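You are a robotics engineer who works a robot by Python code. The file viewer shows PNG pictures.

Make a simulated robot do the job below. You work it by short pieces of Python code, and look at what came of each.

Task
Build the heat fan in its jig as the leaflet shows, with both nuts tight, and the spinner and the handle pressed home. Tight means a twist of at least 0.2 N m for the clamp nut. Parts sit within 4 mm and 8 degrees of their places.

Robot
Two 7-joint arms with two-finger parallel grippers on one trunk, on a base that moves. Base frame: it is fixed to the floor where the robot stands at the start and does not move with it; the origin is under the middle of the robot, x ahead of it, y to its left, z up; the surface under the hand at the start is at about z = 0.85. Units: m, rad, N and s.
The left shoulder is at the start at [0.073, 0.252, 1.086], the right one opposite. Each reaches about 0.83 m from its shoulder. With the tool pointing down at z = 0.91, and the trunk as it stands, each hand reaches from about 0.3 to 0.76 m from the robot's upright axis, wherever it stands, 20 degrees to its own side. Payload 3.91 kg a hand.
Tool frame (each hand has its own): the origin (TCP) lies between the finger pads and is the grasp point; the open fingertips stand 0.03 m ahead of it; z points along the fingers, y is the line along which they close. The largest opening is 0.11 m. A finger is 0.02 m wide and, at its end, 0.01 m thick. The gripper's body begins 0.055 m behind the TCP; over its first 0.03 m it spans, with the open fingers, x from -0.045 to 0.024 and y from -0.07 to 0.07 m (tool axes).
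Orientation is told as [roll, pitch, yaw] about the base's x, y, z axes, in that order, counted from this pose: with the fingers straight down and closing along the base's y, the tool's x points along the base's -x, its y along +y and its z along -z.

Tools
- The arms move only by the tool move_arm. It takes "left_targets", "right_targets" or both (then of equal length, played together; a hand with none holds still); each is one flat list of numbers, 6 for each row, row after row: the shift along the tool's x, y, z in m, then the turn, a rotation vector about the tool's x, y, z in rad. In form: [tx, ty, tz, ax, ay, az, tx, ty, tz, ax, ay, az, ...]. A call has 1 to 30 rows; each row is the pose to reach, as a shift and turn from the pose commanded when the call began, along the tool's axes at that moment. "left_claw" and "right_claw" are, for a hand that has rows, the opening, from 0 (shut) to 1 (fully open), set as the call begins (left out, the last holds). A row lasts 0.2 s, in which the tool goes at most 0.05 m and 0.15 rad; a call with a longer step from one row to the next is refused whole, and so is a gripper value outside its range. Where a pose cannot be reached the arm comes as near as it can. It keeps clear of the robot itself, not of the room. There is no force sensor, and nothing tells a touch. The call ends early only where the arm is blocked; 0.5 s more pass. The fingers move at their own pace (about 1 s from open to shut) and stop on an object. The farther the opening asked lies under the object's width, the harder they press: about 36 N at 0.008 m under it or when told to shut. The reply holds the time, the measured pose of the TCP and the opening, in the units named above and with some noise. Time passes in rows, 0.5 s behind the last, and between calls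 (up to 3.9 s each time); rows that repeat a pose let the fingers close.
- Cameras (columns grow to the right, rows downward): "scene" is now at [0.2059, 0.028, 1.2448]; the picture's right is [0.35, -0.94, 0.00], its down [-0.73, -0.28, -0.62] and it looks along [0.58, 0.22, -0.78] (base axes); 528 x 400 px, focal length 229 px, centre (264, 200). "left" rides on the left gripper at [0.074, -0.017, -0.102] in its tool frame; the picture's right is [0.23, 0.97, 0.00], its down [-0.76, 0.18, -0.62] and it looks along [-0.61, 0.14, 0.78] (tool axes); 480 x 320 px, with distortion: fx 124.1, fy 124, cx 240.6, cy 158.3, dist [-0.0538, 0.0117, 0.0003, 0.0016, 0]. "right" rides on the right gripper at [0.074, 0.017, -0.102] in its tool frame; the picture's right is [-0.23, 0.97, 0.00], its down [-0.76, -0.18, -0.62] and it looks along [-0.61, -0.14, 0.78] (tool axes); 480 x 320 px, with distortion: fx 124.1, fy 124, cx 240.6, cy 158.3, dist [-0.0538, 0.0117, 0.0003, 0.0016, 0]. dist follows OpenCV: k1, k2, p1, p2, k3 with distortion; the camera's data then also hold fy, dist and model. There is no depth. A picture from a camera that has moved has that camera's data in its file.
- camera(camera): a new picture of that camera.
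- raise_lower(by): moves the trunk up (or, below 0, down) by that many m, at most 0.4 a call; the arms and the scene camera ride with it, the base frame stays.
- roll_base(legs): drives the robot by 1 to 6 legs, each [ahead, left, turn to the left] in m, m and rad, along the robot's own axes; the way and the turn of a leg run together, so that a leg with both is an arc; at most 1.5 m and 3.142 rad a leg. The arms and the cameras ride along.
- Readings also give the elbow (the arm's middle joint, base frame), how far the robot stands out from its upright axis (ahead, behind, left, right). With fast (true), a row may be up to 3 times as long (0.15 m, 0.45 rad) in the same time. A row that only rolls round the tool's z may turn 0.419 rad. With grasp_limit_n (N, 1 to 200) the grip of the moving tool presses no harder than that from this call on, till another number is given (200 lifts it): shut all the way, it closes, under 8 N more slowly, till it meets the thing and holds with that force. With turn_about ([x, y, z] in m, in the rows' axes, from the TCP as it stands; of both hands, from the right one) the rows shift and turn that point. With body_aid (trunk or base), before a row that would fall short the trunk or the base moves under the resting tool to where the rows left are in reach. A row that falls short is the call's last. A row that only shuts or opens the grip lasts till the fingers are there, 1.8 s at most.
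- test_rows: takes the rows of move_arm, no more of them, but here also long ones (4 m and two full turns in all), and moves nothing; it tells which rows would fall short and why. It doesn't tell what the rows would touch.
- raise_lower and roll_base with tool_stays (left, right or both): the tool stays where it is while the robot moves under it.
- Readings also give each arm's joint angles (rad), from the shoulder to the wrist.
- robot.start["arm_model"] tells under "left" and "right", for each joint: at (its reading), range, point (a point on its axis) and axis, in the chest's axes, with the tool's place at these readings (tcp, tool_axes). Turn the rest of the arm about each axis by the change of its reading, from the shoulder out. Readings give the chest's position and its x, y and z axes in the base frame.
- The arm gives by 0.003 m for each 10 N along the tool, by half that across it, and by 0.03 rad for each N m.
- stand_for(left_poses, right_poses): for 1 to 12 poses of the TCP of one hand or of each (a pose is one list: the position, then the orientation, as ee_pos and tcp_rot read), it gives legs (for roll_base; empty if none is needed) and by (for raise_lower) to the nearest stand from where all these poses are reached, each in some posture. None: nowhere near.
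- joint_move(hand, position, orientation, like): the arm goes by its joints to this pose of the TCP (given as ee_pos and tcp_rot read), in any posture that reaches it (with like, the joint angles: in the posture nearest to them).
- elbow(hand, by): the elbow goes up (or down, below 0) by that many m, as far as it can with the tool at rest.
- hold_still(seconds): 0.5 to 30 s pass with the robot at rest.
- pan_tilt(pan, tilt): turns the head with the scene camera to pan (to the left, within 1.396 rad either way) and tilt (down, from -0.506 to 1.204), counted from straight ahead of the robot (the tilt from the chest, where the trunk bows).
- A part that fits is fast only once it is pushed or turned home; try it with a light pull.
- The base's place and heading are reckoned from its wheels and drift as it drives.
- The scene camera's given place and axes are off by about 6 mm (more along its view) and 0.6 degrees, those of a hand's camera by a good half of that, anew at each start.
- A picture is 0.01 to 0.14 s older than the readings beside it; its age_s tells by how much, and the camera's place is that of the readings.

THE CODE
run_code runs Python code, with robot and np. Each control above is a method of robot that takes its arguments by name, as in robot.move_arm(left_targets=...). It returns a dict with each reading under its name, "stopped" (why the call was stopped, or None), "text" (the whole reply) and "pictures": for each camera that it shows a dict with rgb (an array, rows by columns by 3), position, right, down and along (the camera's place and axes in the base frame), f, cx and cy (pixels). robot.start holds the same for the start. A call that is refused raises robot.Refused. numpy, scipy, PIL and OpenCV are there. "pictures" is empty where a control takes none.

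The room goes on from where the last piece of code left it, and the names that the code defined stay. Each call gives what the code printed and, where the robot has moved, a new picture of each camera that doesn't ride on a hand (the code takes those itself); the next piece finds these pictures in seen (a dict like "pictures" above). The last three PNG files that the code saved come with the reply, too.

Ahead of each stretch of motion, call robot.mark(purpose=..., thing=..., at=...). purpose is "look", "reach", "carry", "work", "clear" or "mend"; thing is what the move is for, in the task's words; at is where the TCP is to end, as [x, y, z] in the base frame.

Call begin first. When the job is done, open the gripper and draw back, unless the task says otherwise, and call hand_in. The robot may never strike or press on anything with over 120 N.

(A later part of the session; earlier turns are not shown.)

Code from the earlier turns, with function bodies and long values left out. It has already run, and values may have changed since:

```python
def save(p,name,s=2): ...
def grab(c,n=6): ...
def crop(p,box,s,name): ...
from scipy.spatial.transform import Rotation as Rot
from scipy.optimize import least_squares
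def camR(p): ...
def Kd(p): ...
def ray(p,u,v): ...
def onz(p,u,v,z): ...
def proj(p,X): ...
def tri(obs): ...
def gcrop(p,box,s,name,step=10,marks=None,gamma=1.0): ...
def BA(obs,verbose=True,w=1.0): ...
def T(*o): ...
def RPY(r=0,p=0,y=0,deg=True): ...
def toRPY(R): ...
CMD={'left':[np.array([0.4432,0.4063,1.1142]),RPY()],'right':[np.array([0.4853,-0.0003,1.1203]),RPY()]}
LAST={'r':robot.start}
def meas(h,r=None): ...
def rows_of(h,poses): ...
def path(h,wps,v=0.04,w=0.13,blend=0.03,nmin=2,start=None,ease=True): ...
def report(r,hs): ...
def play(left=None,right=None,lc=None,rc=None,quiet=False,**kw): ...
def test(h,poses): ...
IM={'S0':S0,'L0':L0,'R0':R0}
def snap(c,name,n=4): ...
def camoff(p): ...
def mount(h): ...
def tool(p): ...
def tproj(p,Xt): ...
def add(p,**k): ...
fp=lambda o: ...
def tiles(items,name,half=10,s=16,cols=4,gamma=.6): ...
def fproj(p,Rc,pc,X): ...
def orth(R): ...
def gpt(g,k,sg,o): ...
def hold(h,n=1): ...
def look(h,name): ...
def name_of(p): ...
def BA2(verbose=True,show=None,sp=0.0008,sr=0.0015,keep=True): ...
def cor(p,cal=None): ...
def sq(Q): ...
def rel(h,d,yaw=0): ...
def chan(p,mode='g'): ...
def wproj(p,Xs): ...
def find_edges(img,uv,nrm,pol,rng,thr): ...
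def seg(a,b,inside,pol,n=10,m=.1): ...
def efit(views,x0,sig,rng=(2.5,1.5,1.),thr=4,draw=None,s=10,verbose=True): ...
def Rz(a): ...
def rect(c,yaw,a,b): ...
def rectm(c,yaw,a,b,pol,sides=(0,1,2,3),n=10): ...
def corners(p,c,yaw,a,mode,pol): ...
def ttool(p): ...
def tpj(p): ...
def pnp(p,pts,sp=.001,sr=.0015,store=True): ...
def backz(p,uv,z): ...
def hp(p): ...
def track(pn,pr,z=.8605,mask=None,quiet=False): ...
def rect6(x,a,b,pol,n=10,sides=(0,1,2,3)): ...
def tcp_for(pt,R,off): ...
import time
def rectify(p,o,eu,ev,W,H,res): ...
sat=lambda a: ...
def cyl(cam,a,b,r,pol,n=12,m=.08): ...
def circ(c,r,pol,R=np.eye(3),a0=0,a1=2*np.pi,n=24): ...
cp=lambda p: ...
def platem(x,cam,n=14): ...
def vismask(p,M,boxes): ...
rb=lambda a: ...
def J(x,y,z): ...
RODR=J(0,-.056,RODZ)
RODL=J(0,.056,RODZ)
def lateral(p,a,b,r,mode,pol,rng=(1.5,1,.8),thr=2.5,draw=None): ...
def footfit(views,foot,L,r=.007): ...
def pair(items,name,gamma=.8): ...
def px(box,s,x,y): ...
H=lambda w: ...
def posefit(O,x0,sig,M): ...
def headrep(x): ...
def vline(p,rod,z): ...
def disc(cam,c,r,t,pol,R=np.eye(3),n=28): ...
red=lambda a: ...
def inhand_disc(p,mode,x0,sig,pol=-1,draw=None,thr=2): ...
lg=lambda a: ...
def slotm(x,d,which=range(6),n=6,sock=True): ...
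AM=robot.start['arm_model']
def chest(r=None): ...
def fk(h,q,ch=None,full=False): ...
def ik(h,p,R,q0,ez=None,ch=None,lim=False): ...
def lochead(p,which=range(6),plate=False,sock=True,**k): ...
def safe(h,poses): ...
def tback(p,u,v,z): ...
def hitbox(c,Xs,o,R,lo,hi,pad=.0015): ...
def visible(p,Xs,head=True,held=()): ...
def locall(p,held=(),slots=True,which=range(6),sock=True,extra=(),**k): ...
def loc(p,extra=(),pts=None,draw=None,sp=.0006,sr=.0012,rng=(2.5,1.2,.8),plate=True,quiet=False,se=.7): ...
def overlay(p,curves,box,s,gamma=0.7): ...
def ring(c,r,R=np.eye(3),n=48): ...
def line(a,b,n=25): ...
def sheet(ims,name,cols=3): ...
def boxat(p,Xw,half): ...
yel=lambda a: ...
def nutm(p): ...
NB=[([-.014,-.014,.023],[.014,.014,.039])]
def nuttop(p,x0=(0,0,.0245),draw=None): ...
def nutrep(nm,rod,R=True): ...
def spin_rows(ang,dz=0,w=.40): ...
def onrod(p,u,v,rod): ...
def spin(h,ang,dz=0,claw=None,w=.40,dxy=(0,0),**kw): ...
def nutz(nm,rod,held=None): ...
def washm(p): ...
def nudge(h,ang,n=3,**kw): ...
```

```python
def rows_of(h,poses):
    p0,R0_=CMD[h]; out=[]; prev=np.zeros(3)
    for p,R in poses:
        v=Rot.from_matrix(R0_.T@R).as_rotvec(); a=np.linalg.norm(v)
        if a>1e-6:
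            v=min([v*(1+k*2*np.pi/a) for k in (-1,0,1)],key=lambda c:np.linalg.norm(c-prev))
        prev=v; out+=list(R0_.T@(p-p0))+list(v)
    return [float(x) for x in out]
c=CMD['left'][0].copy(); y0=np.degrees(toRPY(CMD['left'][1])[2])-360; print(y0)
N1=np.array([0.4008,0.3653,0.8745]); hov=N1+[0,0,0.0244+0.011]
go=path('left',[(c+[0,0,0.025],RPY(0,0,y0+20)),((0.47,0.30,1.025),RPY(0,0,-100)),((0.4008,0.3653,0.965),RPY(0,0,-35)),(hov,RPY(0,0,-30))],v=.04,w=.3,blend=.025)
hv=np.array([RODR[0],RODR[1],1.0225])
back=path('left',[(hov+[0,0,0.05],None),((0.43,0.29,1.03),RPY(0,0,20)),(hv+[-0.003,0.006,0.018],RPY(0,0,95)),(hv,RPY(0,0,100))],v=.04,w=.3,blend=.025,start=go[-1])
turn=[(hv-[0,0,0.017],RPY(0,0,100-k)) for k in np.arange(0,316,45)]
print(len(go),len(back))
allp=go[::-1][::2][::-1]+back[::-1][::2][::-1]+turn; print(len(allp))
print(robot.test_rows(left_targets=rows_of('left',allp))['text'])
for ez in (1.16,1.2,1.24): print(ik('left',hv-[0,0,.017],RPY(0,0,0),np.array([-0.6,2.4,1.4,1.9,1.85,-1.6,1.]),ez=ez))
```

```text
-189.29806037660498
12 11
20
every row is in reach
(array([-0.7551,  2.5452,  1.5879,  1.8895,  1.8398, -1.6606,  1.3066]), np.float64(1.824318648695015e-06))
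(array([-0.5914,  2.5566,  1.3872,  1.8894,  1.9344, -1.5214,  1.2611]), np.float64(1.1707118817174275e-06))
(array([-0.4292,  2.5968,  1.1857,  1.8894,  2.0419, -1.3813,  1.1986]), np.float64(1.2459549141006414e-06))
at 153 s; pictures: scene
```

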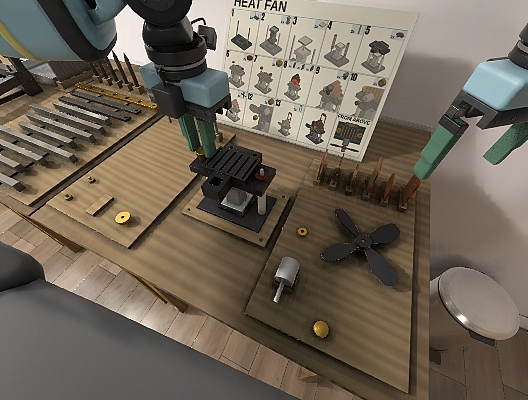

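```python
snap('scene','S70')
for nm,u,v in [('leg A foot',375,622),('leg A foot b',350,612),('leg B foot',160,503),('leg C foot',600,752),('leg C b',650,760),('bin foot L',850,700),('bin pedal',870,725)]:
    print(nm,onz(cor(S46),u/2,v/2,0))
for nm,u,v in [('edge',0,397),('edge',255,540),('edge',600,730),('edge',738,798),('right edge',850,400),('right edge',842,790)]:
    print(nm,onz(cor(S46),u/2,v/2,0.85))
for u,v in [(870,590),(1030,640),(950,540),(950,680)]: print('bin lid',onz(cor(S46),u/2,v/2,0.35),onz(cor(S46),u/2,v/2,0.28))
gcrop(S46,(0,180,440,400),3,'a.png',step=20,gamma=.7); gcrop(L51,(320,60,480,320),4,'b.png',step=20,gamma=.7); save(L56,'c.png',2)
print(robot.start['text'][:1500])
```

```text
leg A foot [0.3905 0.4856 0.    ]
leg A foot b [0.3887 0.558  0.    ]
leg B foot [0.4505 1.2566 0.    ]
leg C foot [ 0.3351 -0.1113  0.    ]
leg C b [ 0.3592 -0.2154  0.    ]
bin foot L [ 0.6264 -0.6251  0.    ]
bin pedal [ 0.5909 -0.664   0.    ]
edge [0.3554 0.6942 0.85  ]
edge [0.3216 0.3126 0.85  ]
edge [ 0.2946 -0.0128  0.85  ]
edge [ 0.2908 -0.1075  0.85  ]
right edge [ 0.6832 -0.1985  0.85  ]
right edge [ 0.319  -0.1721  0.85  ]
bin lid [ 0.7269 -0.4887  0.35  ] [ 0.7634 -0.5289  0.28  ]
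bin lid [ 0.732  -0.7477  0.35  ] [ 0.7689 -0.8081  0.28  ]
bin lid [ 0.8903 -0.6494  0.35  ] [ 0.9395 -0.7021  0.28  ]
bin lid [ 0.6131 -0.6026  0.35  ] [ 0.6407 -0.6517  0.28  ]
time_s: 0.0
left_ee_pos: [0.4425, 0.4062, 1.1142]
left_tcp_rot: [0.001, -0.001, 0.0]
left_opening: 0.1102
left_joint angles: [0.209, 2.149, 0.59, 1.754, 2.143, -1.648, 0.471]
left_elbow: [0.1629, 0.5213, 1.2644]
right_ee_pos: [0.4857, -0.0008, 1.1199]
right_tcp_rot: [-0.001, -0.002, 0.0]
right_opening: 0.1101
right_joint angles: [2.342, 0.117, -1.187, 1.382, -1.4, 2.011, -1.792]
right_elbow: [0.3944, -0.2617, 1.1762]
trunk travel left (down, up): [-0.35, 0.164]
robot x, y, heading: [0.0029, -0.0006, -0.0]
stands out: [0.53, 0.306, 0.601, 0.336]
chest position: [0.0563, 0.0005, 1.0968]
chest axes: [[0.8595, 0.0, -0.5112], [0.0, 1.0, 0.0], [0.5112, 0.0, 0.8595]]
head pan, tilt: [0.361, 0.899]
at 153 s; pictures: a.png, b.png, c.png
```

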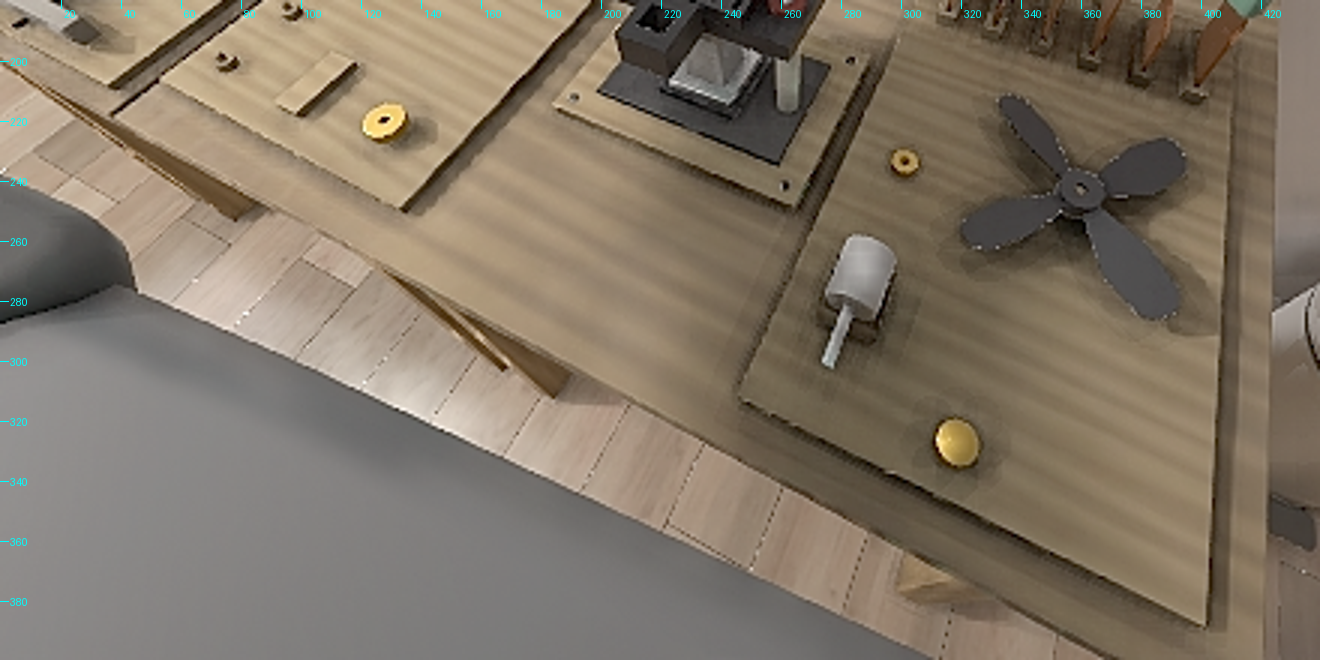

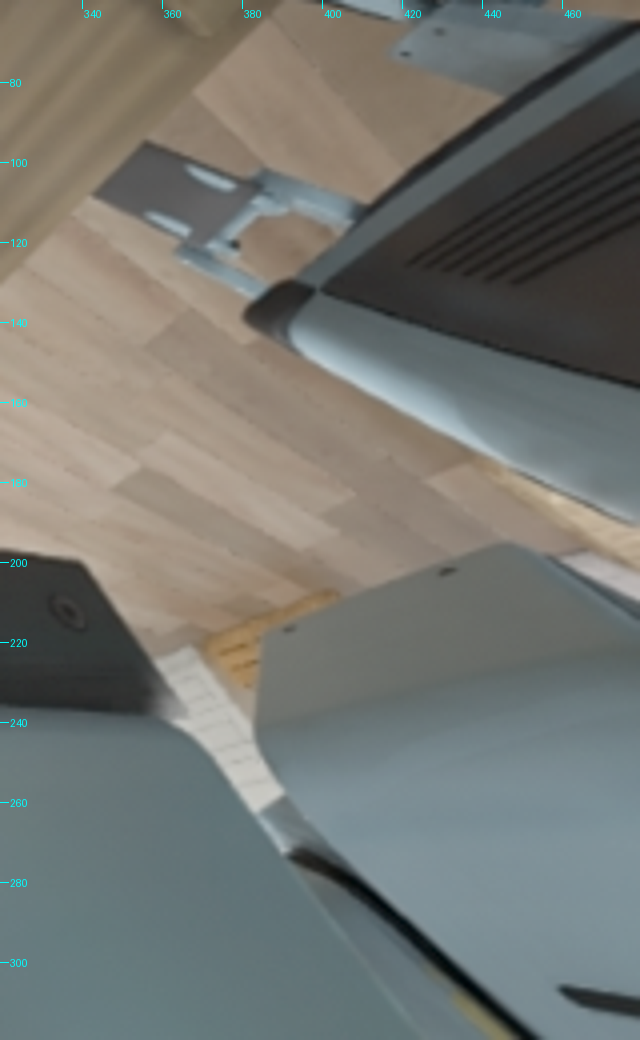

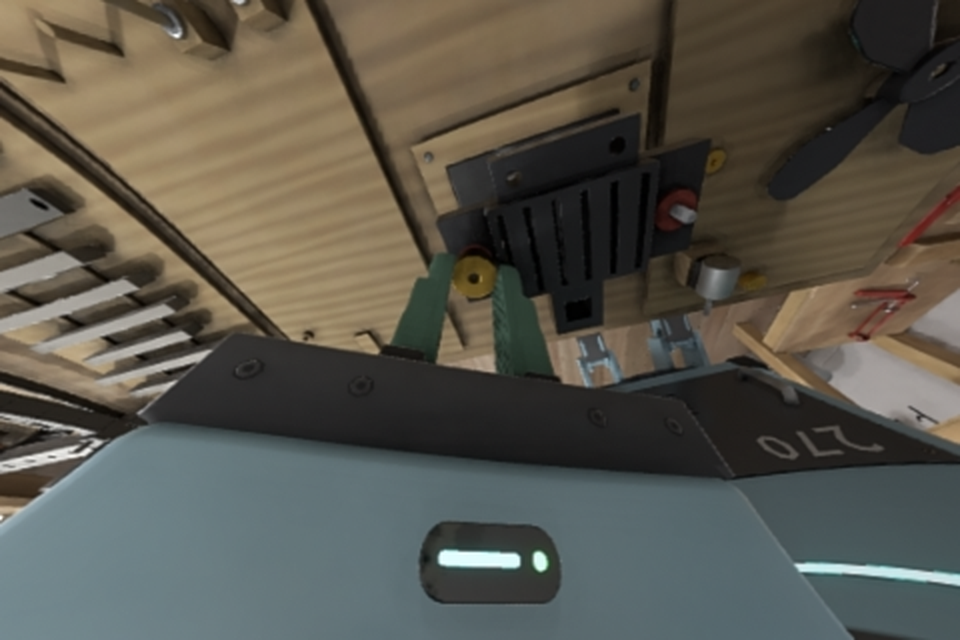

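```python
print(onz(cor(L51),356,95,0.01),onz(cor(L51),343,108,0.01))
gcrop(L46,(0,70,170,190),6,'a.png',step=10,gamma=.7); gcrop(IM['L37'],(0,30,170,220),6,'b.png',step=10,gamma=.7)
print(onz(cor(L46),132,93,.01),onz(cor(L46),134,110,.01),onz(cor(L46),143,134,.01),onz(cor(L46),146,152,.01))
```

```text
[-0.4245 -0.0263  0.01  ] [-0.4137  0.0965  0.01  ]
[-0.3373 -0.0167  0.01  ] [-0.371  -0.1604  0.01  ] [-0.3663 -0.3998  0.01  ] [-0.4073 -0.6313  0.01  ]
at 153 s; pictures: a.png, b.png
```

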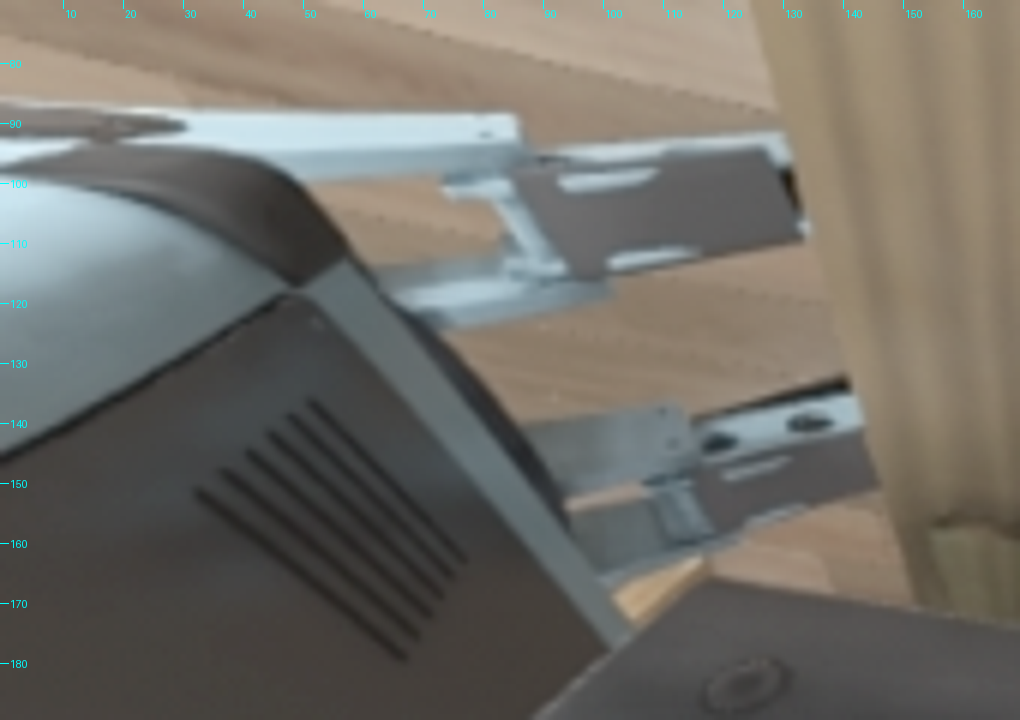

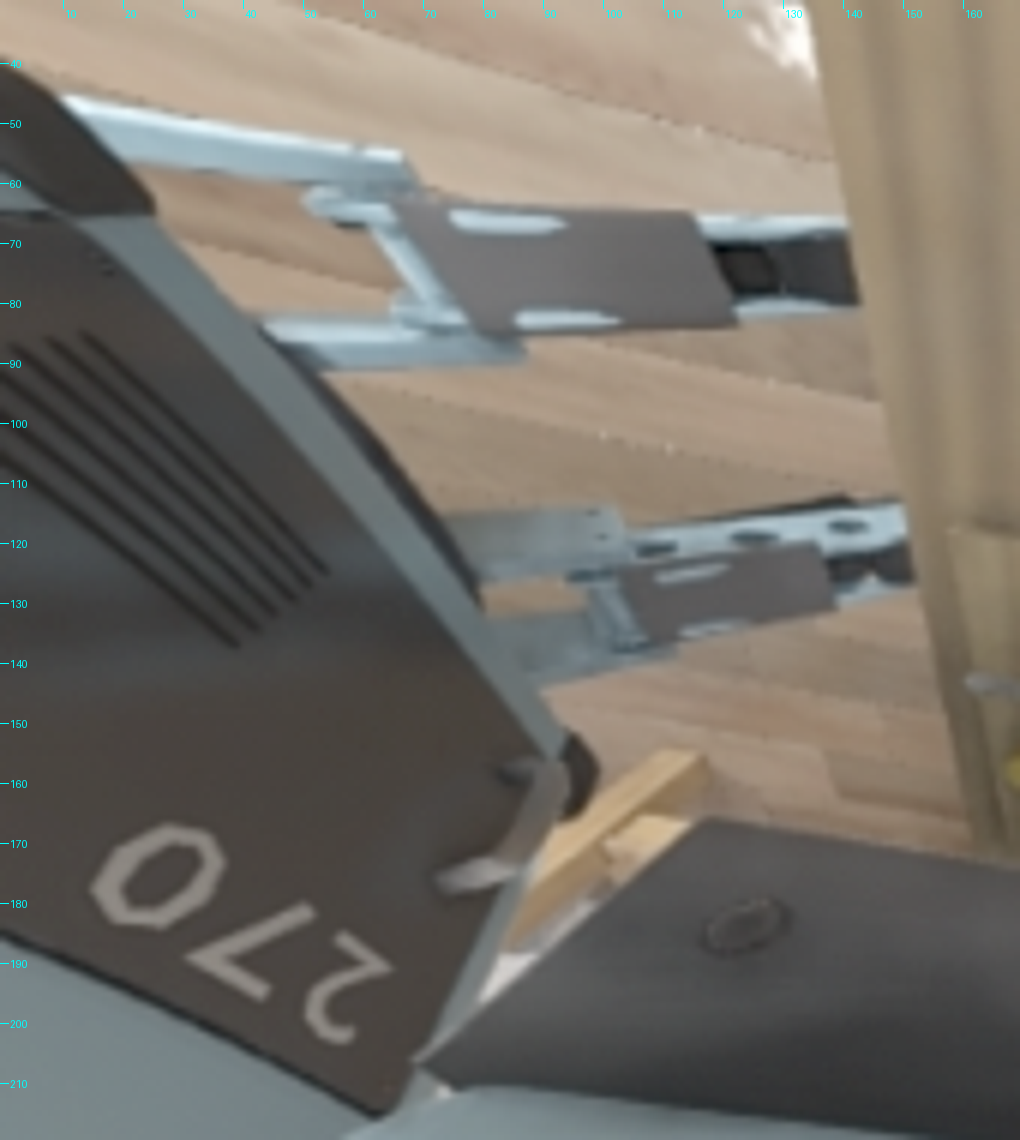

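```python
look('right','R70'); locall(R70,held=NB); locall(S70,held=NB)
gcrop(S70,(300,135,430,225),10,'a.png',gamma=.7); gcrop(R70,(215,110,310,180),14,'b.png',gamma=.6); gcrop(IM['R1'],(60,20,330,200),5,'c.png',gamma=.7)
```

```text
R70 tool [ 0.5792 -0.1401  1.0407] [-0.01  0.01 35.06] cmd-err mm [ 0.8 -0.3  0.1] rot [-0.0004  0.0001  0.001 ]
R70 shift [-0.7  0.7 -0.7] [-0.0011  0.0003  0.0002] n [70, 88] med px 0.21 
  true tool [ 0.5785 -0.1396  1.0399] [-0.05  0.06 35.07] minus cmd [ 0.1  0.2 -0.7]
S70 shift [0.3 0.  0.1] [ 0.     -0.0004 -0.0001] n [58, 87] med px 0.09
at 153 s; pictures: a.png, b.png, c.png
```

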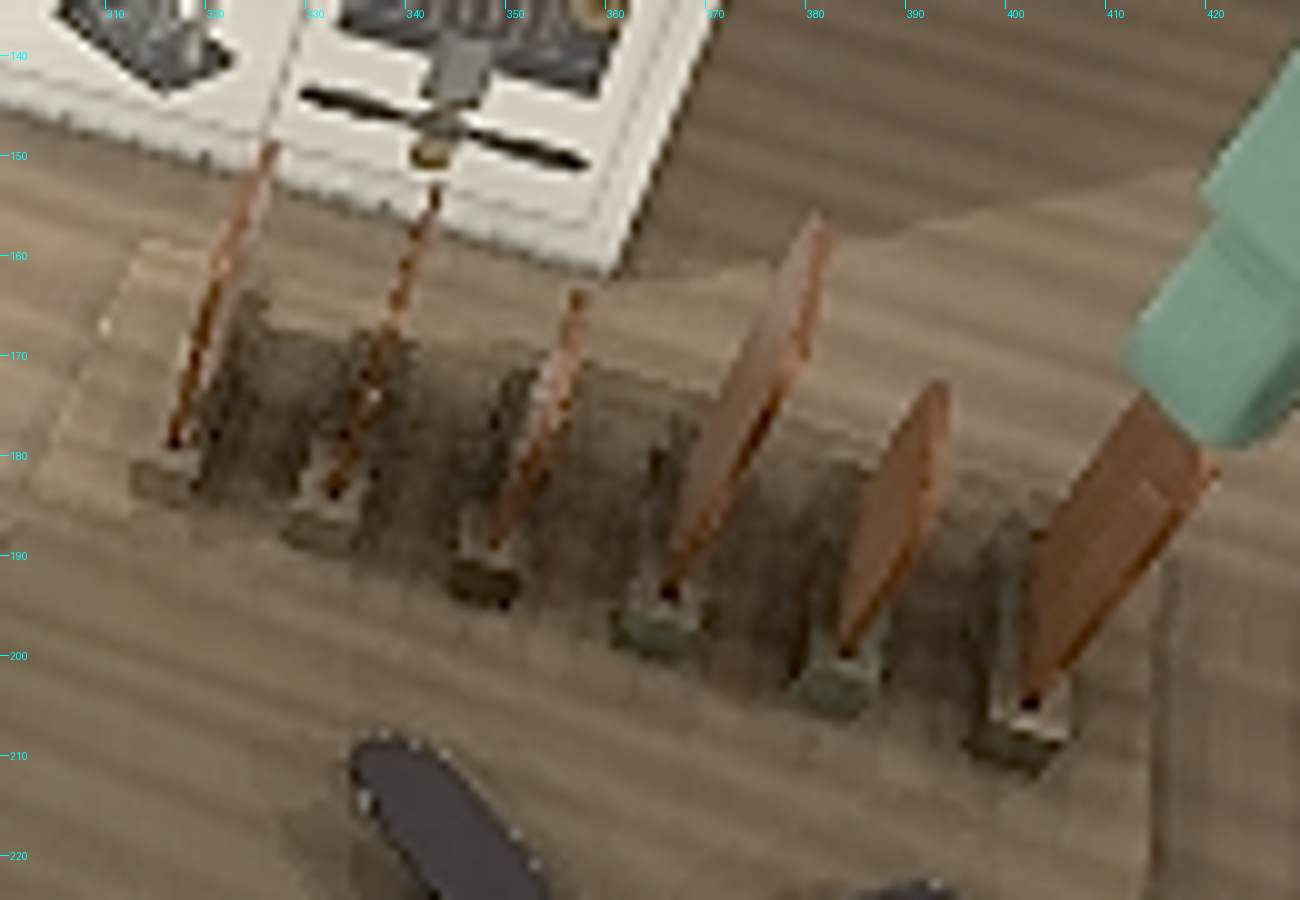

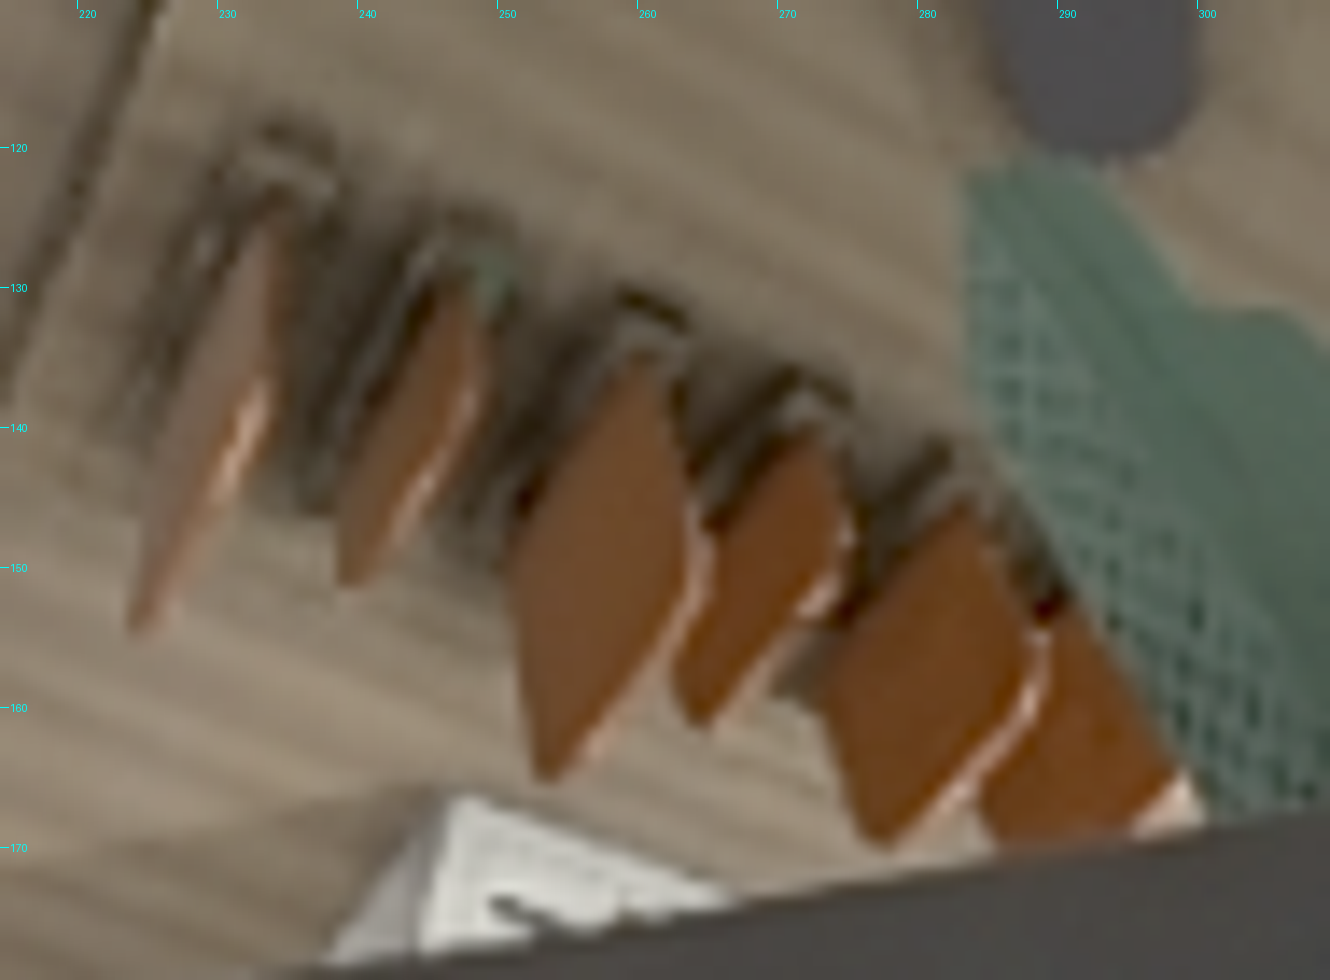

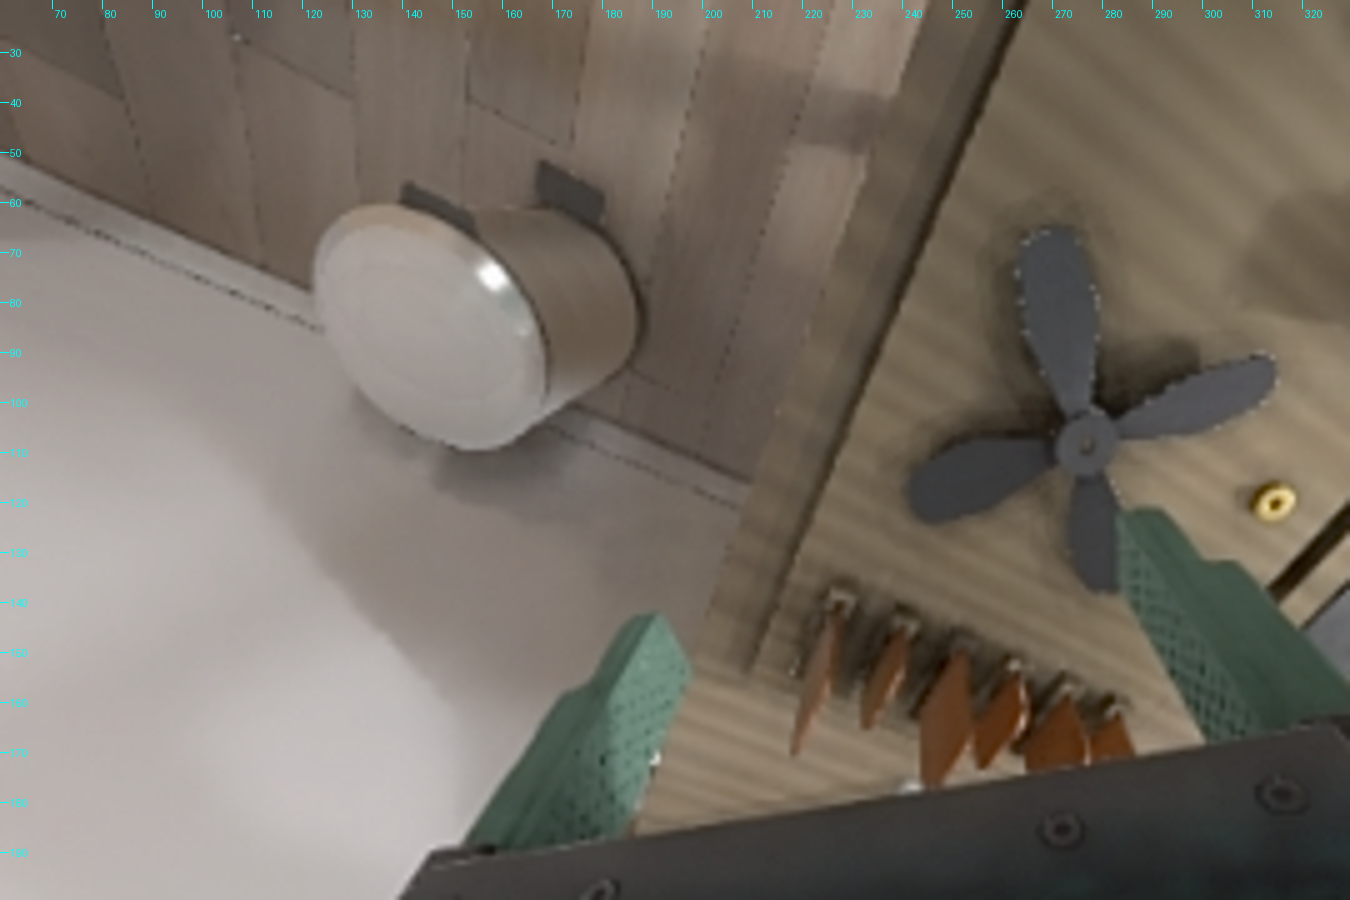

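```python
fs=[(317,179),(333,183.5),(349,189),(366.3,193.7),(384,199.7),(402.4,204.8)]
fr=[None,(283.7,145.7),(272.3,140.5),(260.3,135.2),(246.6,129.6),(234,124)]
for a_,b_ in zip(fs,fr):
    if b_: print(T((S70,*a_),(R70,*b_)))
print(onz(cor(S70),*fs[0],.87))
ts=[None,(343,153.5),(357.3,164),(381.5,156),(393.3,173),None]; tr=[None,(277.5,170),(264.7,161.3),(253.7,165),(239.5,151),(224.3,154.5)]
for a_,b_ in zip(ts,tr):
    if a_ and b_: print('back top',T((S70,*a_),(R70,*b_)))
gcrop(IM['L18'],(130,125,230,180),12,'a.png',gamma=.6); gcrop(IM['L16'],(130,70,250,170),10,'b.png',gamma=.6); gcrop(IM['L4'],(40,20,200,190),6,'c.png',gamma=.6)
```

```text
(array([0.6258, 0.0061, 0.8746]), [array([-0., -0.]), array([-0., -0.])])
(array([ 0.6247, -0.0283,  0.8718]), [array([-0., -0.]), array([-0., -0.])])
(array([ 0.6228, -0.0636,  0.8725]), [array([0.1, 0.2]), array([0. , 0.1])])
(array([ 0.6234, -0.1   ,  0.8682]), [array([0. , 0.1]), array([0. , 0.1])])
(array([ 0.6198, -0.1338,  0.8713]), [array([-0. , -0.1]), array([-0. , -0.1])])
[0.6315 0.041  0.87  ]
back top (array([0.6724, 0.0042, 0.9207]), [array([-0. , -0.1]), array([-0. , -0.1])])
back top (array([ 0.6709, -0.0305,  0.9036]), [array([-0. , -0.1]), array([-0. , -0.1])])
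back top (array([ 0.6672, -0.0665,  0.9379]), [array([0.1, 0.4]), array([0.1, 0.3])])
back top (array([ 0.6645, -0.1018,  0.906 ]), [array([0.1, 0.4]), array([0.1, 0.4])])
at 153 s; pictures: a.png, b.png, c.png
```

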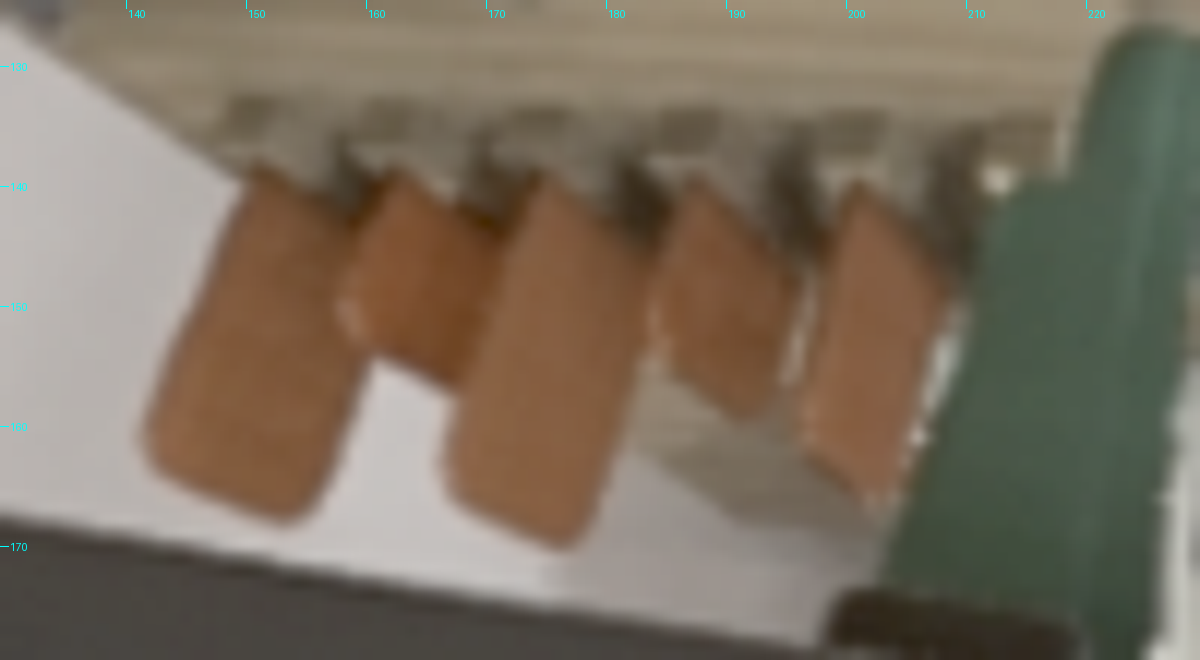

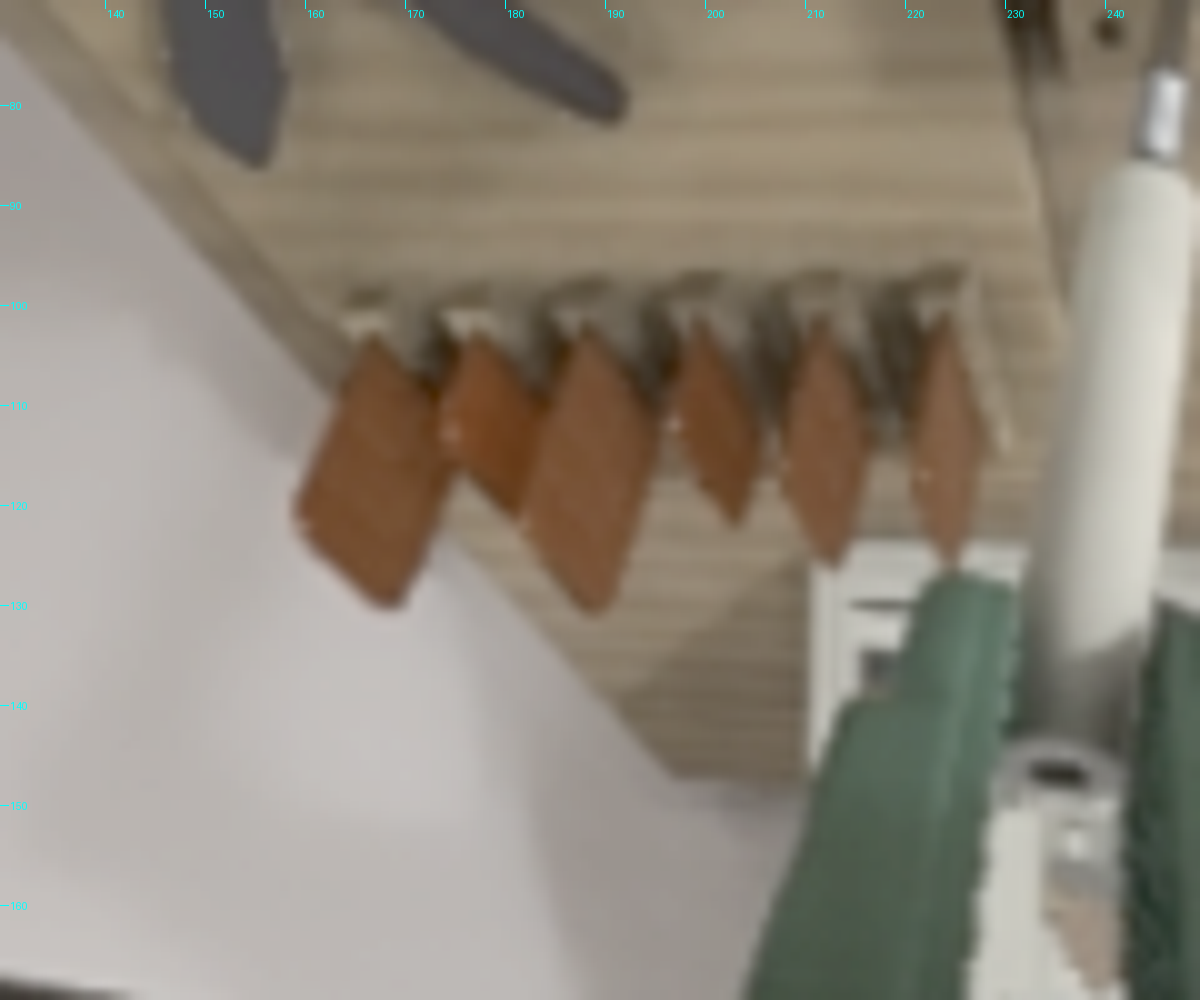

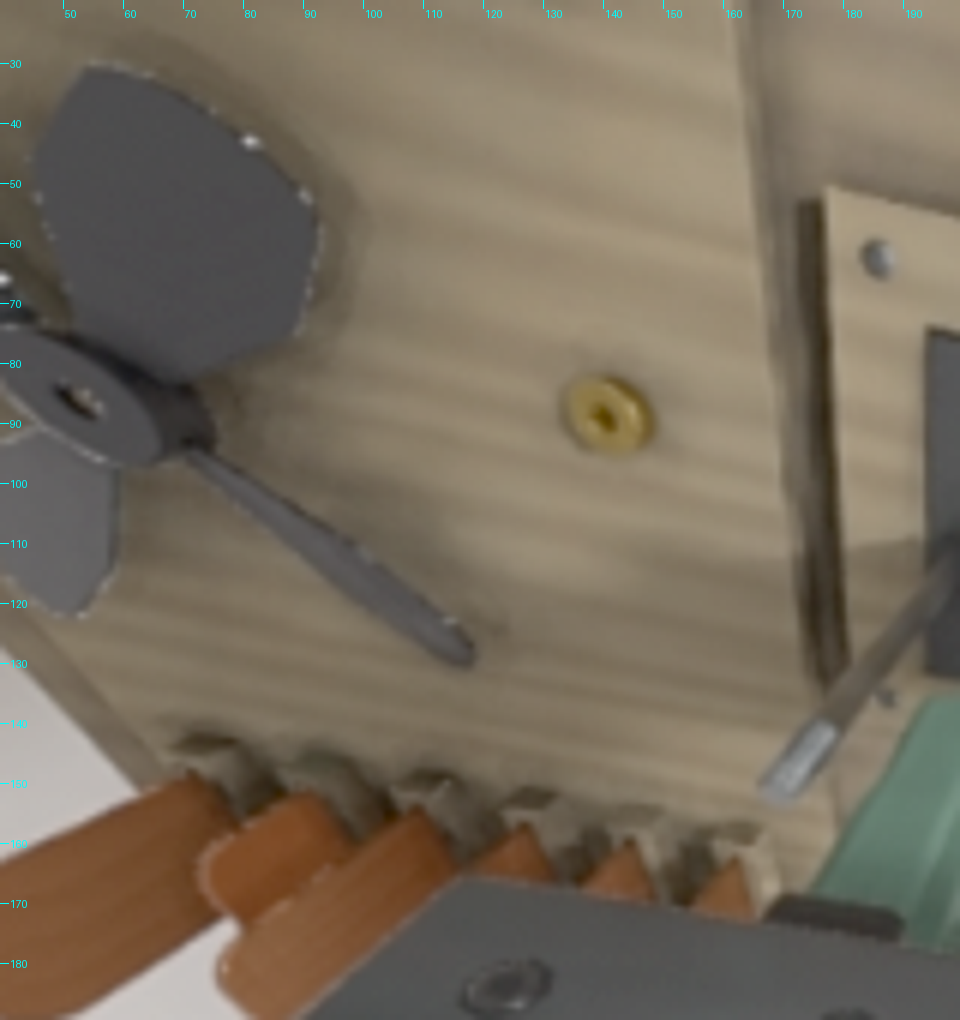

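```python
cc,CC=chest(); q0=np.array(LAST['r']['left_joint angles']); q0[6]=1.0
rg=np.array(AM['left']['range'])
P_={'rodR':((0.511,0.126,1.005),RPY(0,0,0)),'F6':((0.644,-0.136,0.955),RPY(0,0,-3)),'F6up':((0.644,-0.136,1.05),RPY(0,0,-3)),'F5':((0.645,-0.10,0.92),RPY(0,0,-3)),'F1':((0.653,0.04,0.94),RPY(0,0,-3)),
 'slotL':((0.519,0.217,1.02),RPY(0,0,-4.5)),'slotHi':((0.517,0.19,1.14),RPY(0,0,-4.5)),'motor':((0.41,0.043,0.905),RPY(0,0,-3)),'sock':((0.468,0.186,1.01),RPY(0,0,-4.5))}
for dx,dy in [(0,-.22),(0,-.26),(0,-.30),(0.015,-.26)]:
    print('shift',dx,dy)
    for k,(p,R) in P_.items():
        q,e=ik('left',np.array(p),R,q0,ez=1.17,ch=(cc+[dx,dy,0],CC))
        print('  ',k,np.round(q,2),'err %.4f'%e,'margin %.2f'%np.min(np.minimum(q-rg[:,0],rg[:,1]-q)))
```

```text
shift 0 -0.22
   rodR [-0.41  2.03  1.16  1.92  1.87 -1.62  0.76] err 0.0000 margin 0.38
   F6 [-0.73  2.87  1.27  1.27  1.92 -1.46  0.88] err 0.0000 margin -0.30
   F6up [-0.76  2.89  1.62  1.15  1.77 -1.78  0.87] err 0.0000 margin -0.32
   F5 [-0.71  2.8   1.13  1.34  1.95 -1.34  0.84] err 0.0000 margin -0.24
   F1 [-0.66  2.52  1.12  1.38  1.91 -1.41  0.6 ] err 0.0000 margin 0.05
   slotL [-0.24  1.94  0.98  1.75  1.85 -1.67  0.4 ] err 0.0000 margin 0.33
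   slotHi [-0.53  2.06  1.67  1.58  1.84 -2.09  0.51] err 0.0000 margin -0.09
   motor [-0.41  2.07  0.93  2.4   1.7  -1.31  1.17] err 0.0000 margin 0.11
   sock [-0.02  1.87  0.78  2.    1.88 -1.64  0.55] err 0.0000 margin 0.37
shift 0 -0.26
   rodR [-0.31  1.97  1.04  1.88  1.86 -1.62  0.64] err 0.0000 margin 0.38
   F6 [-0.72  2.77  1.26  1.33  1.9  -1.46  0.84] err 0.0000 margin -0.20
   F6up [-0.75  2.79  1.6   1.22  1.77 -1.78  0.84] err 0.0000 margin -0.22
   F5 [-0.7   2.71  1.12  1.39  1.93 -1.34  0.79] err 0.0000 margin -0.14
   F1 [-0.64  2.45  1.08  1.36  1.91 -1.41  0.52] err 0.0000 margin 0.11
   slotL [-0.16  1.91  0.87  1.67  1.84 -1.68  0.28] err 0.0000 margin 0.33
   slotHi [-0.48  2.02  1.6   1.51  1.8  -2.1   0.37] err 0.0000 margin -0.09
   motor [-0.23  1.97  0.73  2.39  1.71 -1.31  1.02] err 0.0000 margin 0.13
   sock [ 0.16  1.85  0.57  1.93  1.87 -1.64  0.42] err 0.0000 margin 0.37
shift 0 -0.3
   rodR [-0.21  1.93  0.91  1.82  1.85 -1.62  0.52] err 0.0000 margin 0.38
   F6 [-0.71  2.68  1.24  1.38  1.89 -1.46  0.79] err 0.0000 margin -0.11
   F6up [-0.74  2.7   1.59  1.26  1.78 -1.78  0.79] err 0.0000 margin -0.13
   F5 [-0.68  2.62  1.1   1.42  1.92 -1.34  0.73] err 0.0000 margin -0.06
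   F1 [-0.62  2.4   1.04  1.33  1.92 -1.41  0.43] err 0.0000 margin 0.17
   slotL [-0.1   1.9   0.78  1.57  1.83 -1.68  0.15] err 0.0000 margin 0.33
   slotHi [-0.44  1.99  1.54  1.42  1.75 -2.1   0.24] err 0.0000 margin -0.09
   motor [ 0.01  1.9   0.46  2.35  1.71 -1.31  0.87] err 0.0000 margin 0.16
   sock [ 3.45  1.3  -2.75  1.85  1.86 -1.64  0.29] err 0.0001 margin -0.48
shift 0.015 -0.26
   rodR [-0.25  1.94  0.99  1.93  1.87 -1.62  0.66] err 0.0000 margin 0.38
   F6 [-0.72  2.74  1.28  1.41  1.88 -1.46  0.9 ] err 0.0000 margin -0.17
   F6up [-0.75  2.75  1.61  1.3   1.78 -1.78  0.89] err 0.0000 margin -0.19
   F5 [-0.7   2.67  1.14  1.47  1.9  -1.34  0.84] err 0.0000 margin -0.11
   F1 [-0.63  2.41  1.09  1.45  1.89 -1.41  0.57] err 0.0000 margin 0.15
   slotL [-0.06  1.89  0.77  1.73  1.85 -1.67  0.29] err 0.0000 margin 0.33
   slotHi [-0.43  1.98  1.55  1.57  1.83 -2.09  0.4 ] err 0.0000 margin -0.09
   motor [-0.18  1.94  0.68  2.44  1.7  -1.31  1.04] err 0.0000 margin 0.07
   sock [ 0.31  1.83  0.43  1.98  1.88 -1.64  0.43] err 0.0000 margin 0.37
at 153 s; pictures: none, as the robot has not moved
```

```python
b0=np.array(LAST['r']['robot x, y, heading'])
def chest_at(x,y,th,cc=cc,CC=CC,b0=b0):
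    Rr=Rz(np.radians(th)-b0[2]); return (np.r_[x,y,0]+Rr@(cc-np.r_[b0[:2],0]),Rr@CC)
def best(h,p,R,ch,q0,free7=True):
    rg=np.array(AM[h]['range']); 
    def res(q):
        a,b=fk(h,q,ch); m=np.minimum(q-rg[:,0],rg[:,1]-q)
        return np.r_[(a-p)*30,Rot.from_matrix(b@R.T).as_rotvec()*5,0.05*np.maximum(0.6-m,0)**2,(q-q0)*.0005]
    s=least_squares(res,q0,max_nfev=40); q=s.x; m=np.minimum(q-rg[:,0],rg[:,1]-q); m[3]=min(m[3],q[3]-.35)
    return q,(m.min() if np.linalg.norm(s.fun[:6])<.02 else -1),m.argmin()
P_.update({'rotor':((0.50,-0.065,0.905),RPY(0,0,0)),'spin':((0.36,-0.03,0.895),RPY(0,0,0)),'insA':((0.355,0.195,1.0),RPY(0,-90,-4.5)),'insB':((0.425,0.19,1.0),RPY(0,-90,-4.5)),'insA60':((0.36,0.195,1.01),RPY(0,-60,-4.5))})
qh=np.array([0.3,1.6,0.5,2.0,0.5,-0.8,0.5]); t0=time.time()
for x,y,th in [(0.05,-.38,0),(0.05,-.30,-10),(0.05,-.22,-20),(0.03,-.30,-20),(0.02,-.15,-30),(0.0,-.25,-30),(-0.03,-.2,-35)]:
    ch_=chest_at(x,y,th); o=[]
    for k,(p,R) in P_.items():
        q,m,j=best('left',np.array(p),R,ch_,qh if k.startswith('ins') else q0); o.append('%s %.2f(%d)'%(k,m,j+1))
    print((x,y,th),' '.join(o))
print(time.time()-t0)
```

```text
(0.05, -0.38, 0) rodR 0.53(6) F6 0.07(2) F6up 0.02(2) F5 0.14(2) F1 0.29(2) slotL 0.43(6) slotHi 0.31(6) motor 0.27(4) sock 0.51(6) rotor 0.46(4) spin -0.00(4) insA 0.33(4) insB 0.37(4) insA60 0.31(4)
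(0.05, -0.3, -10) rodR 0.14(6) F6 0.20(2) F6up 0.15(2) F5 0.28(2) F1 0.50(2) slotL 0.04(6) slotHi 0.34(6) motor 0.03(4) sock -1.11(3) rotor 0.28(4) spin -0.20(4) insA 0.10(4) insB 0.11(4) insA60 0.06(4)
(0.05, -0.22, -20) rodR 0.08(6) F6 0.29(2) F6up 0.23(2) F5 0.38(2) F1 0.55(6) slotL 0.03(6) slotHi 0.20(6) motor -0.15(4) sock 0.07(6) rotor 0.15(4) spin -0.33(4) insA -0.08(4) insB -0.10(4) insA60 -0.14(4)
(0.03, -0.3, -20) rodR -1.27(3) F6 0.44(2) F6up 0.35(2) F5 0.53(2) F1 0.47(6) slotL 0.02(6) slotHi -0.40(6) motor 0.01(4) sock 0.06(6) rotor 0.21(4) spin -0.24(4) insA 0.18(4) insB 0.17(4) insA60 -1.36(6)
(0.02, -0.15, -30) rodR 0.08(6) F6 0.36(2) F6up 0.28(2) F5 0.45(2) F1 0.55(6) slotL 0.04(6) slotHi -0.93(3) motor -0.19(4) sock 0.08(6) rotor 0.17(4) spin -0.31(4) insA -1.44(4) insB -0.22(4) insA60 -1.37(4)
(0.0, -0.25, -30) rodR 0.07(6) F6 0.54(2) F6up 0.42(2) F5 0.55(6) F1 0.36(6) slotL 0.04(6) slotHi -0.33(6) motor -0.04(4) sock 0.08(6) rotor 0.19(4) spin -0.27(4) insA 0.11(4) insB 0.10(4) insA60 -1.30(6)
(-0.03, -0.2, -35) rodR 0.07(6) F6 0.52(2) F6up 0.41(2) F5 0.55(6) F1 0.37(6) slotL 0.04(6) slotHi -0.32(6) motor -0.03(4) sock 0.08(6) rotor 0.25(4) spin -0.24(4) insA -1.63(4) insB 0.01(4) insA60 -1.28(6)
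13.708540678024292
at 153 s; pictures: none, as the robot has not moved
```

```python
def jac(h,q,ch):
    m=AM[h]; R=np.eye(3);t=np.zeros(3); pts=[];ax=[]
    for i in range(7):
        a=AXS[h][i];p=PTS[h][i]; pts.append(R@p+t); ax.append(R@a)
        th=q[i]-m['at'][i]; K=np.array([[0,-a[2],a[1]],[a[2],0,-a[0]],[-a[1],a[0],0]]); Ri=np.eye(3)+np.sin(th)*K+(1-np.cos(th))*K@K; t=R@(p-Ri@p)+t; R=R@Ri
    c,C=ch; P=R@np.array(m['tcp'])+t; ax=np.array(ax); Jv=np.cross(ax,P-np.array(pts))
    return C@P+c, C@R@TAX[h], np.vstack([C@Jv.T,C@ax.T]), np.array(pts)@C.T+c
AXS={h:[np.array(a)/np.linalg.norm(a) for a in AM[h]['axis']] for h in AM}; PTS={h:np.array(AM[h]['point']) for h in AM}; TAX={h:orth(np.array(AM[h]['tool_axes']).T) for h in AM}
def ik3(h,p,R,ch,q):
    q=q.copy(); f=[0,1,3,4,5,6]
    for it in range(40):
        a,b,Jm,pts=jac(h,q,ch); e=np.r_[p-a,Rot.from_matrix(R@b.T).as_rotvec()*.3]; Jm[3:]*=.3
        if np.linalg.norm(e)<1e-5: return q,True,pts
        A=Jm[:,f]; d=A.T@np.linalg.solve(A@A.T+1e-5*np.eye(6),e); q[f]+=d*min(1,.35/np.abs(d).max())
    return q,False,pts
def scan(h,p,R,ch,q0,grid=np.arange(-.6,2.01,.2)):
    rg=np.array(AM[h]['range']); out=[]
    for side in (grid[grid>=q0[2]],grid[grid<q0[2]][::-1]):
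        q=q0.copy()
        for g in side:
            q[2]=g; q1,ok,pts=ik3(h,np.array(p),R,ch,q)
            if not ok: continue
            q=q1; m=np.minimum(q-rg[:,0],rg[:,1]-q); m[3]=min(m[3],q[3]-.35); out.append((m.min(),m.argmin()+1,q.copy(),pts[3]))
    return max(out,key=lambda o:o[0]) if out else (-9,0,q0,None)
qv=np.array([-.4,2.1,1.1,1.8,1.87,-1.55,.7]); t0=time.time()
for x,y,th in [(0.05,-.38,0),(0.05,-.30,-10),(0.03,-.30,-10),(0.05,-.22,-20),(0.02,-.27,-20),(0.0,-.25,-30),(-0.03,-.2,-35),(-0.03,-.33,-15)]:
    ch_=chest_at(x,y,th); o=[]
    for k,(p,R) in P_.items():
        m,j,q,el=scan('left',p,R,ch_,qh if k.startswith('ins') else qv); o.append('%s %.2f(%d)'%(k,m,j))
    print((x,y,th),' '.join(o))
print(time.time()-t0)
```

```text
(0.05, -0.38, 0) rodR 0.51(6) F6 0.08(2) F6up 0.03(2) F5 0.15(2) F1 0.31(2) slotL 0.47(2) slotHi 0.27(2) motor 0.27(4) sock 0.52(6) rotor 0.46(4) spin -0.00(4) insA 0.33(4) insB -0.11(5) insA60 0.31(4)
(0.05, -0.3, -10) rodR 0.13(6) F6 0.21(2) F6up 0.16(2) F5 0.29(2) F1 0.49(2) slotL 0.14(6) slotHi 0.27(6) motor 0.03(4) sock 0.39(6) rotor 0.28(4) spin -0.20(4) insA -0.16(6) insB 0.11(4) insA60 -0.44(6)
(0.03, -0.3, -10) rodR 0.51(6) F6 0.17(2) F6up 0.12(2) F5 0.25(2) F1 0.46(2) slotL 0.25(6) slotHi 0.33(6) motor 0.10(4) sock 0.26(6) rotor 0.35(4) spin -0.13(4) insA 0.10(4) insB 0.13(4) insA60 0.07(4)
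(0.05, -0.22, -20) rodR 0.34(4) F6 0.30(2) F6up 0.25(2) F5 0.38(2) F1 0.57(2) slotL 0.07(6) slotHi -0.36(6) motor -0.15(4) sock 0.10(1) rotor 0.15(4) spin -0.33(4) insA -1.32(6) insB -0.10(4) insA60 -0.20(6)
(0.02, -0.27, -20) rodR 0.42(6) F6 0.38(2) F6up 0.30(2) F5 0.45(2) F1 0.60(2) slotL 0.06(6) slotHi -0.18(6) motor -0.00(4) sock 0.04(1) rotor 0.24(4) spin -0.23(4) insA -1.30(6) insB 0.08(4) insA60 -0.42(6)
(0.0, -0.25, -30) rodR 0.02(1) F6 0.51(2) F6up 0.41(6) F5 0.60(6) F1 0.59(6) slotL 0.04(1) slotHi -0.29(6) motor -0.04(4) sock -0.01(1) rotor 0.19(4) spin -0.27(4) insA -1.94(5) insB -0.20(1) insA60 -0.26(6)
(-0.03, -0.2, -35) rodR 0.02(1) F6 0.50(6) F6up 0.41(6) F5 0.60(2) F1 0.59(6) slotL 0.05(1) slotHi -0.28(6) motor -0.03(4) sock 0.01(1) rotor 0.25(4) spin -0.24(4) insA -1.29(6) insB -0.24(1) insA60 -1.30(6)
(-0.03, -0.33, -15) rodR 0.46(2) F6 0.25(2) F6up 0.19(2) F5 0.30(2) F1 0.45(2) slotL 0.51(6) slotHi 0.29(6) motor 0.29(4) sock 0.26(6) rotor 0.51(4) spin 0.03(4) insA 0.26(4) insB 0.31(4) insA60 0.24(4)
22.612780809402466
at 153 s; pictures: none, as the robot has not moved
```

```python
for x,y,th in [(-0.03,-.36,-12),(-0.05,-.33,-15),(-0.05,-.36,-14),(-0.07,-.33,-16)]:
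    ch_=chest_at(x,y,th); o=[]
    for k,(p,R) in P_.items():
        m,j,q,el=scan('left',p,R,ch_,qh if k.startswith('ins') else qv); o.append('%s %.2f(%d)'%(k,m,j))
        if k in('insB','slotHi','slotL'): o.append(str(np.round(q,1))+str(np.round(el,2)))
    print((x,y,th),' '.join(o))
```

```text
(-0.03, -0.36, -12) rodR 0.54(2) F6 0.21(2) F6up 0.15(2) F5 0.28(1) F1 0.40(2) slotL 0.50(6) [ 0.3  2.   0.   1.2  2.1 -1.5 -0.2][0.22 0.15 1.21] slotHi 0.31(2) [ 0.3  2.3  0.   1.1  2.3 -1.7 -0.3][0.22 0.11 1.28] motor 0.37(4) sock 0.41(2) rotor 0.57(4) spin 0.09(4) insA 0.35(4) insB -0.22(1) [-1.4  0.8  1.4  2.1  1.4  0.5  0.1][-0.04  0.17  1.14] insA60 0.33(4)
(-0.05, -0.33, -15) rodR 0.54(6) F6 0.20(2) F6up 0.13(2) F5 0.27(2) F1 0.40(2) slotL 0.46(6) [ 0.4  2.   0.   1.3  2.  -1.6 -0.1][0.21 0.18 1.2 ] slotHi 0.32(6) [ 0.4  2.2  0.   1.1  2.2 -1.7 -0.2][0.22 0.13 1.28] motor 0.35(4) sock 0.48(2) rotor 0.59(4) spin 0.09(4) insA 0.27(4) insB -0.25(1) [-1.4  0.8  1.4  2.2  1.6  0.5 -0. ][-0.03  0.2   1.15] insA60 0.26(4)
(-0.05, -0.36, -14) rodR 0.55(6) F6 0.22(2) F6up 0.15(2) F5 0.27(1) F1 0.39(2) slotL 0.49(6) [ 0.3  2.   0.   1.1  2.1 -1.5 -0.2][0.22 0.14 1.21] slotHi 0.31(6) [ 0.3  2.2  0.   1.   2.3 -1.7 -0.3][0.23 0.1  1.27] motor 0.41(4) sock 0.44(2) rotor 0.62(4) spin 0.14(4) insA 0.37(4) insB -0.22(1) [-1.4  0.8  1.4  2.1  1.4  0.5  0.1][-0.04  0.18  1.14] insA60 0.36(4)
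(-0.07, -0.33, -16) rodR 0.52(2) F6 0.17(2) F6up 0.10(2) F5 0.24(2) F1 0.36(2) slotL 0.50(6) [ 0.3  2.   0.   1.2  2.1 -1.5 -0.2][0.21 0.16 1.21] slotHi 0.31(2) [ 0.3  2.3  0.   1.   2.3 -1.7 -0.2][0.22 0.12 1.28] motor 0.41(4) sock 0.41(2) rotor 0.59(2) spin 0.15(4) insA 0.29(4) insB -0.21(1) [-1.4  0.8  1.4  2.1  1.6  0.5 -0.1][-0.04  0.2   1.14] insA60 0.29(4)
at 153 s; pictures: none, as the robot has not moved
```

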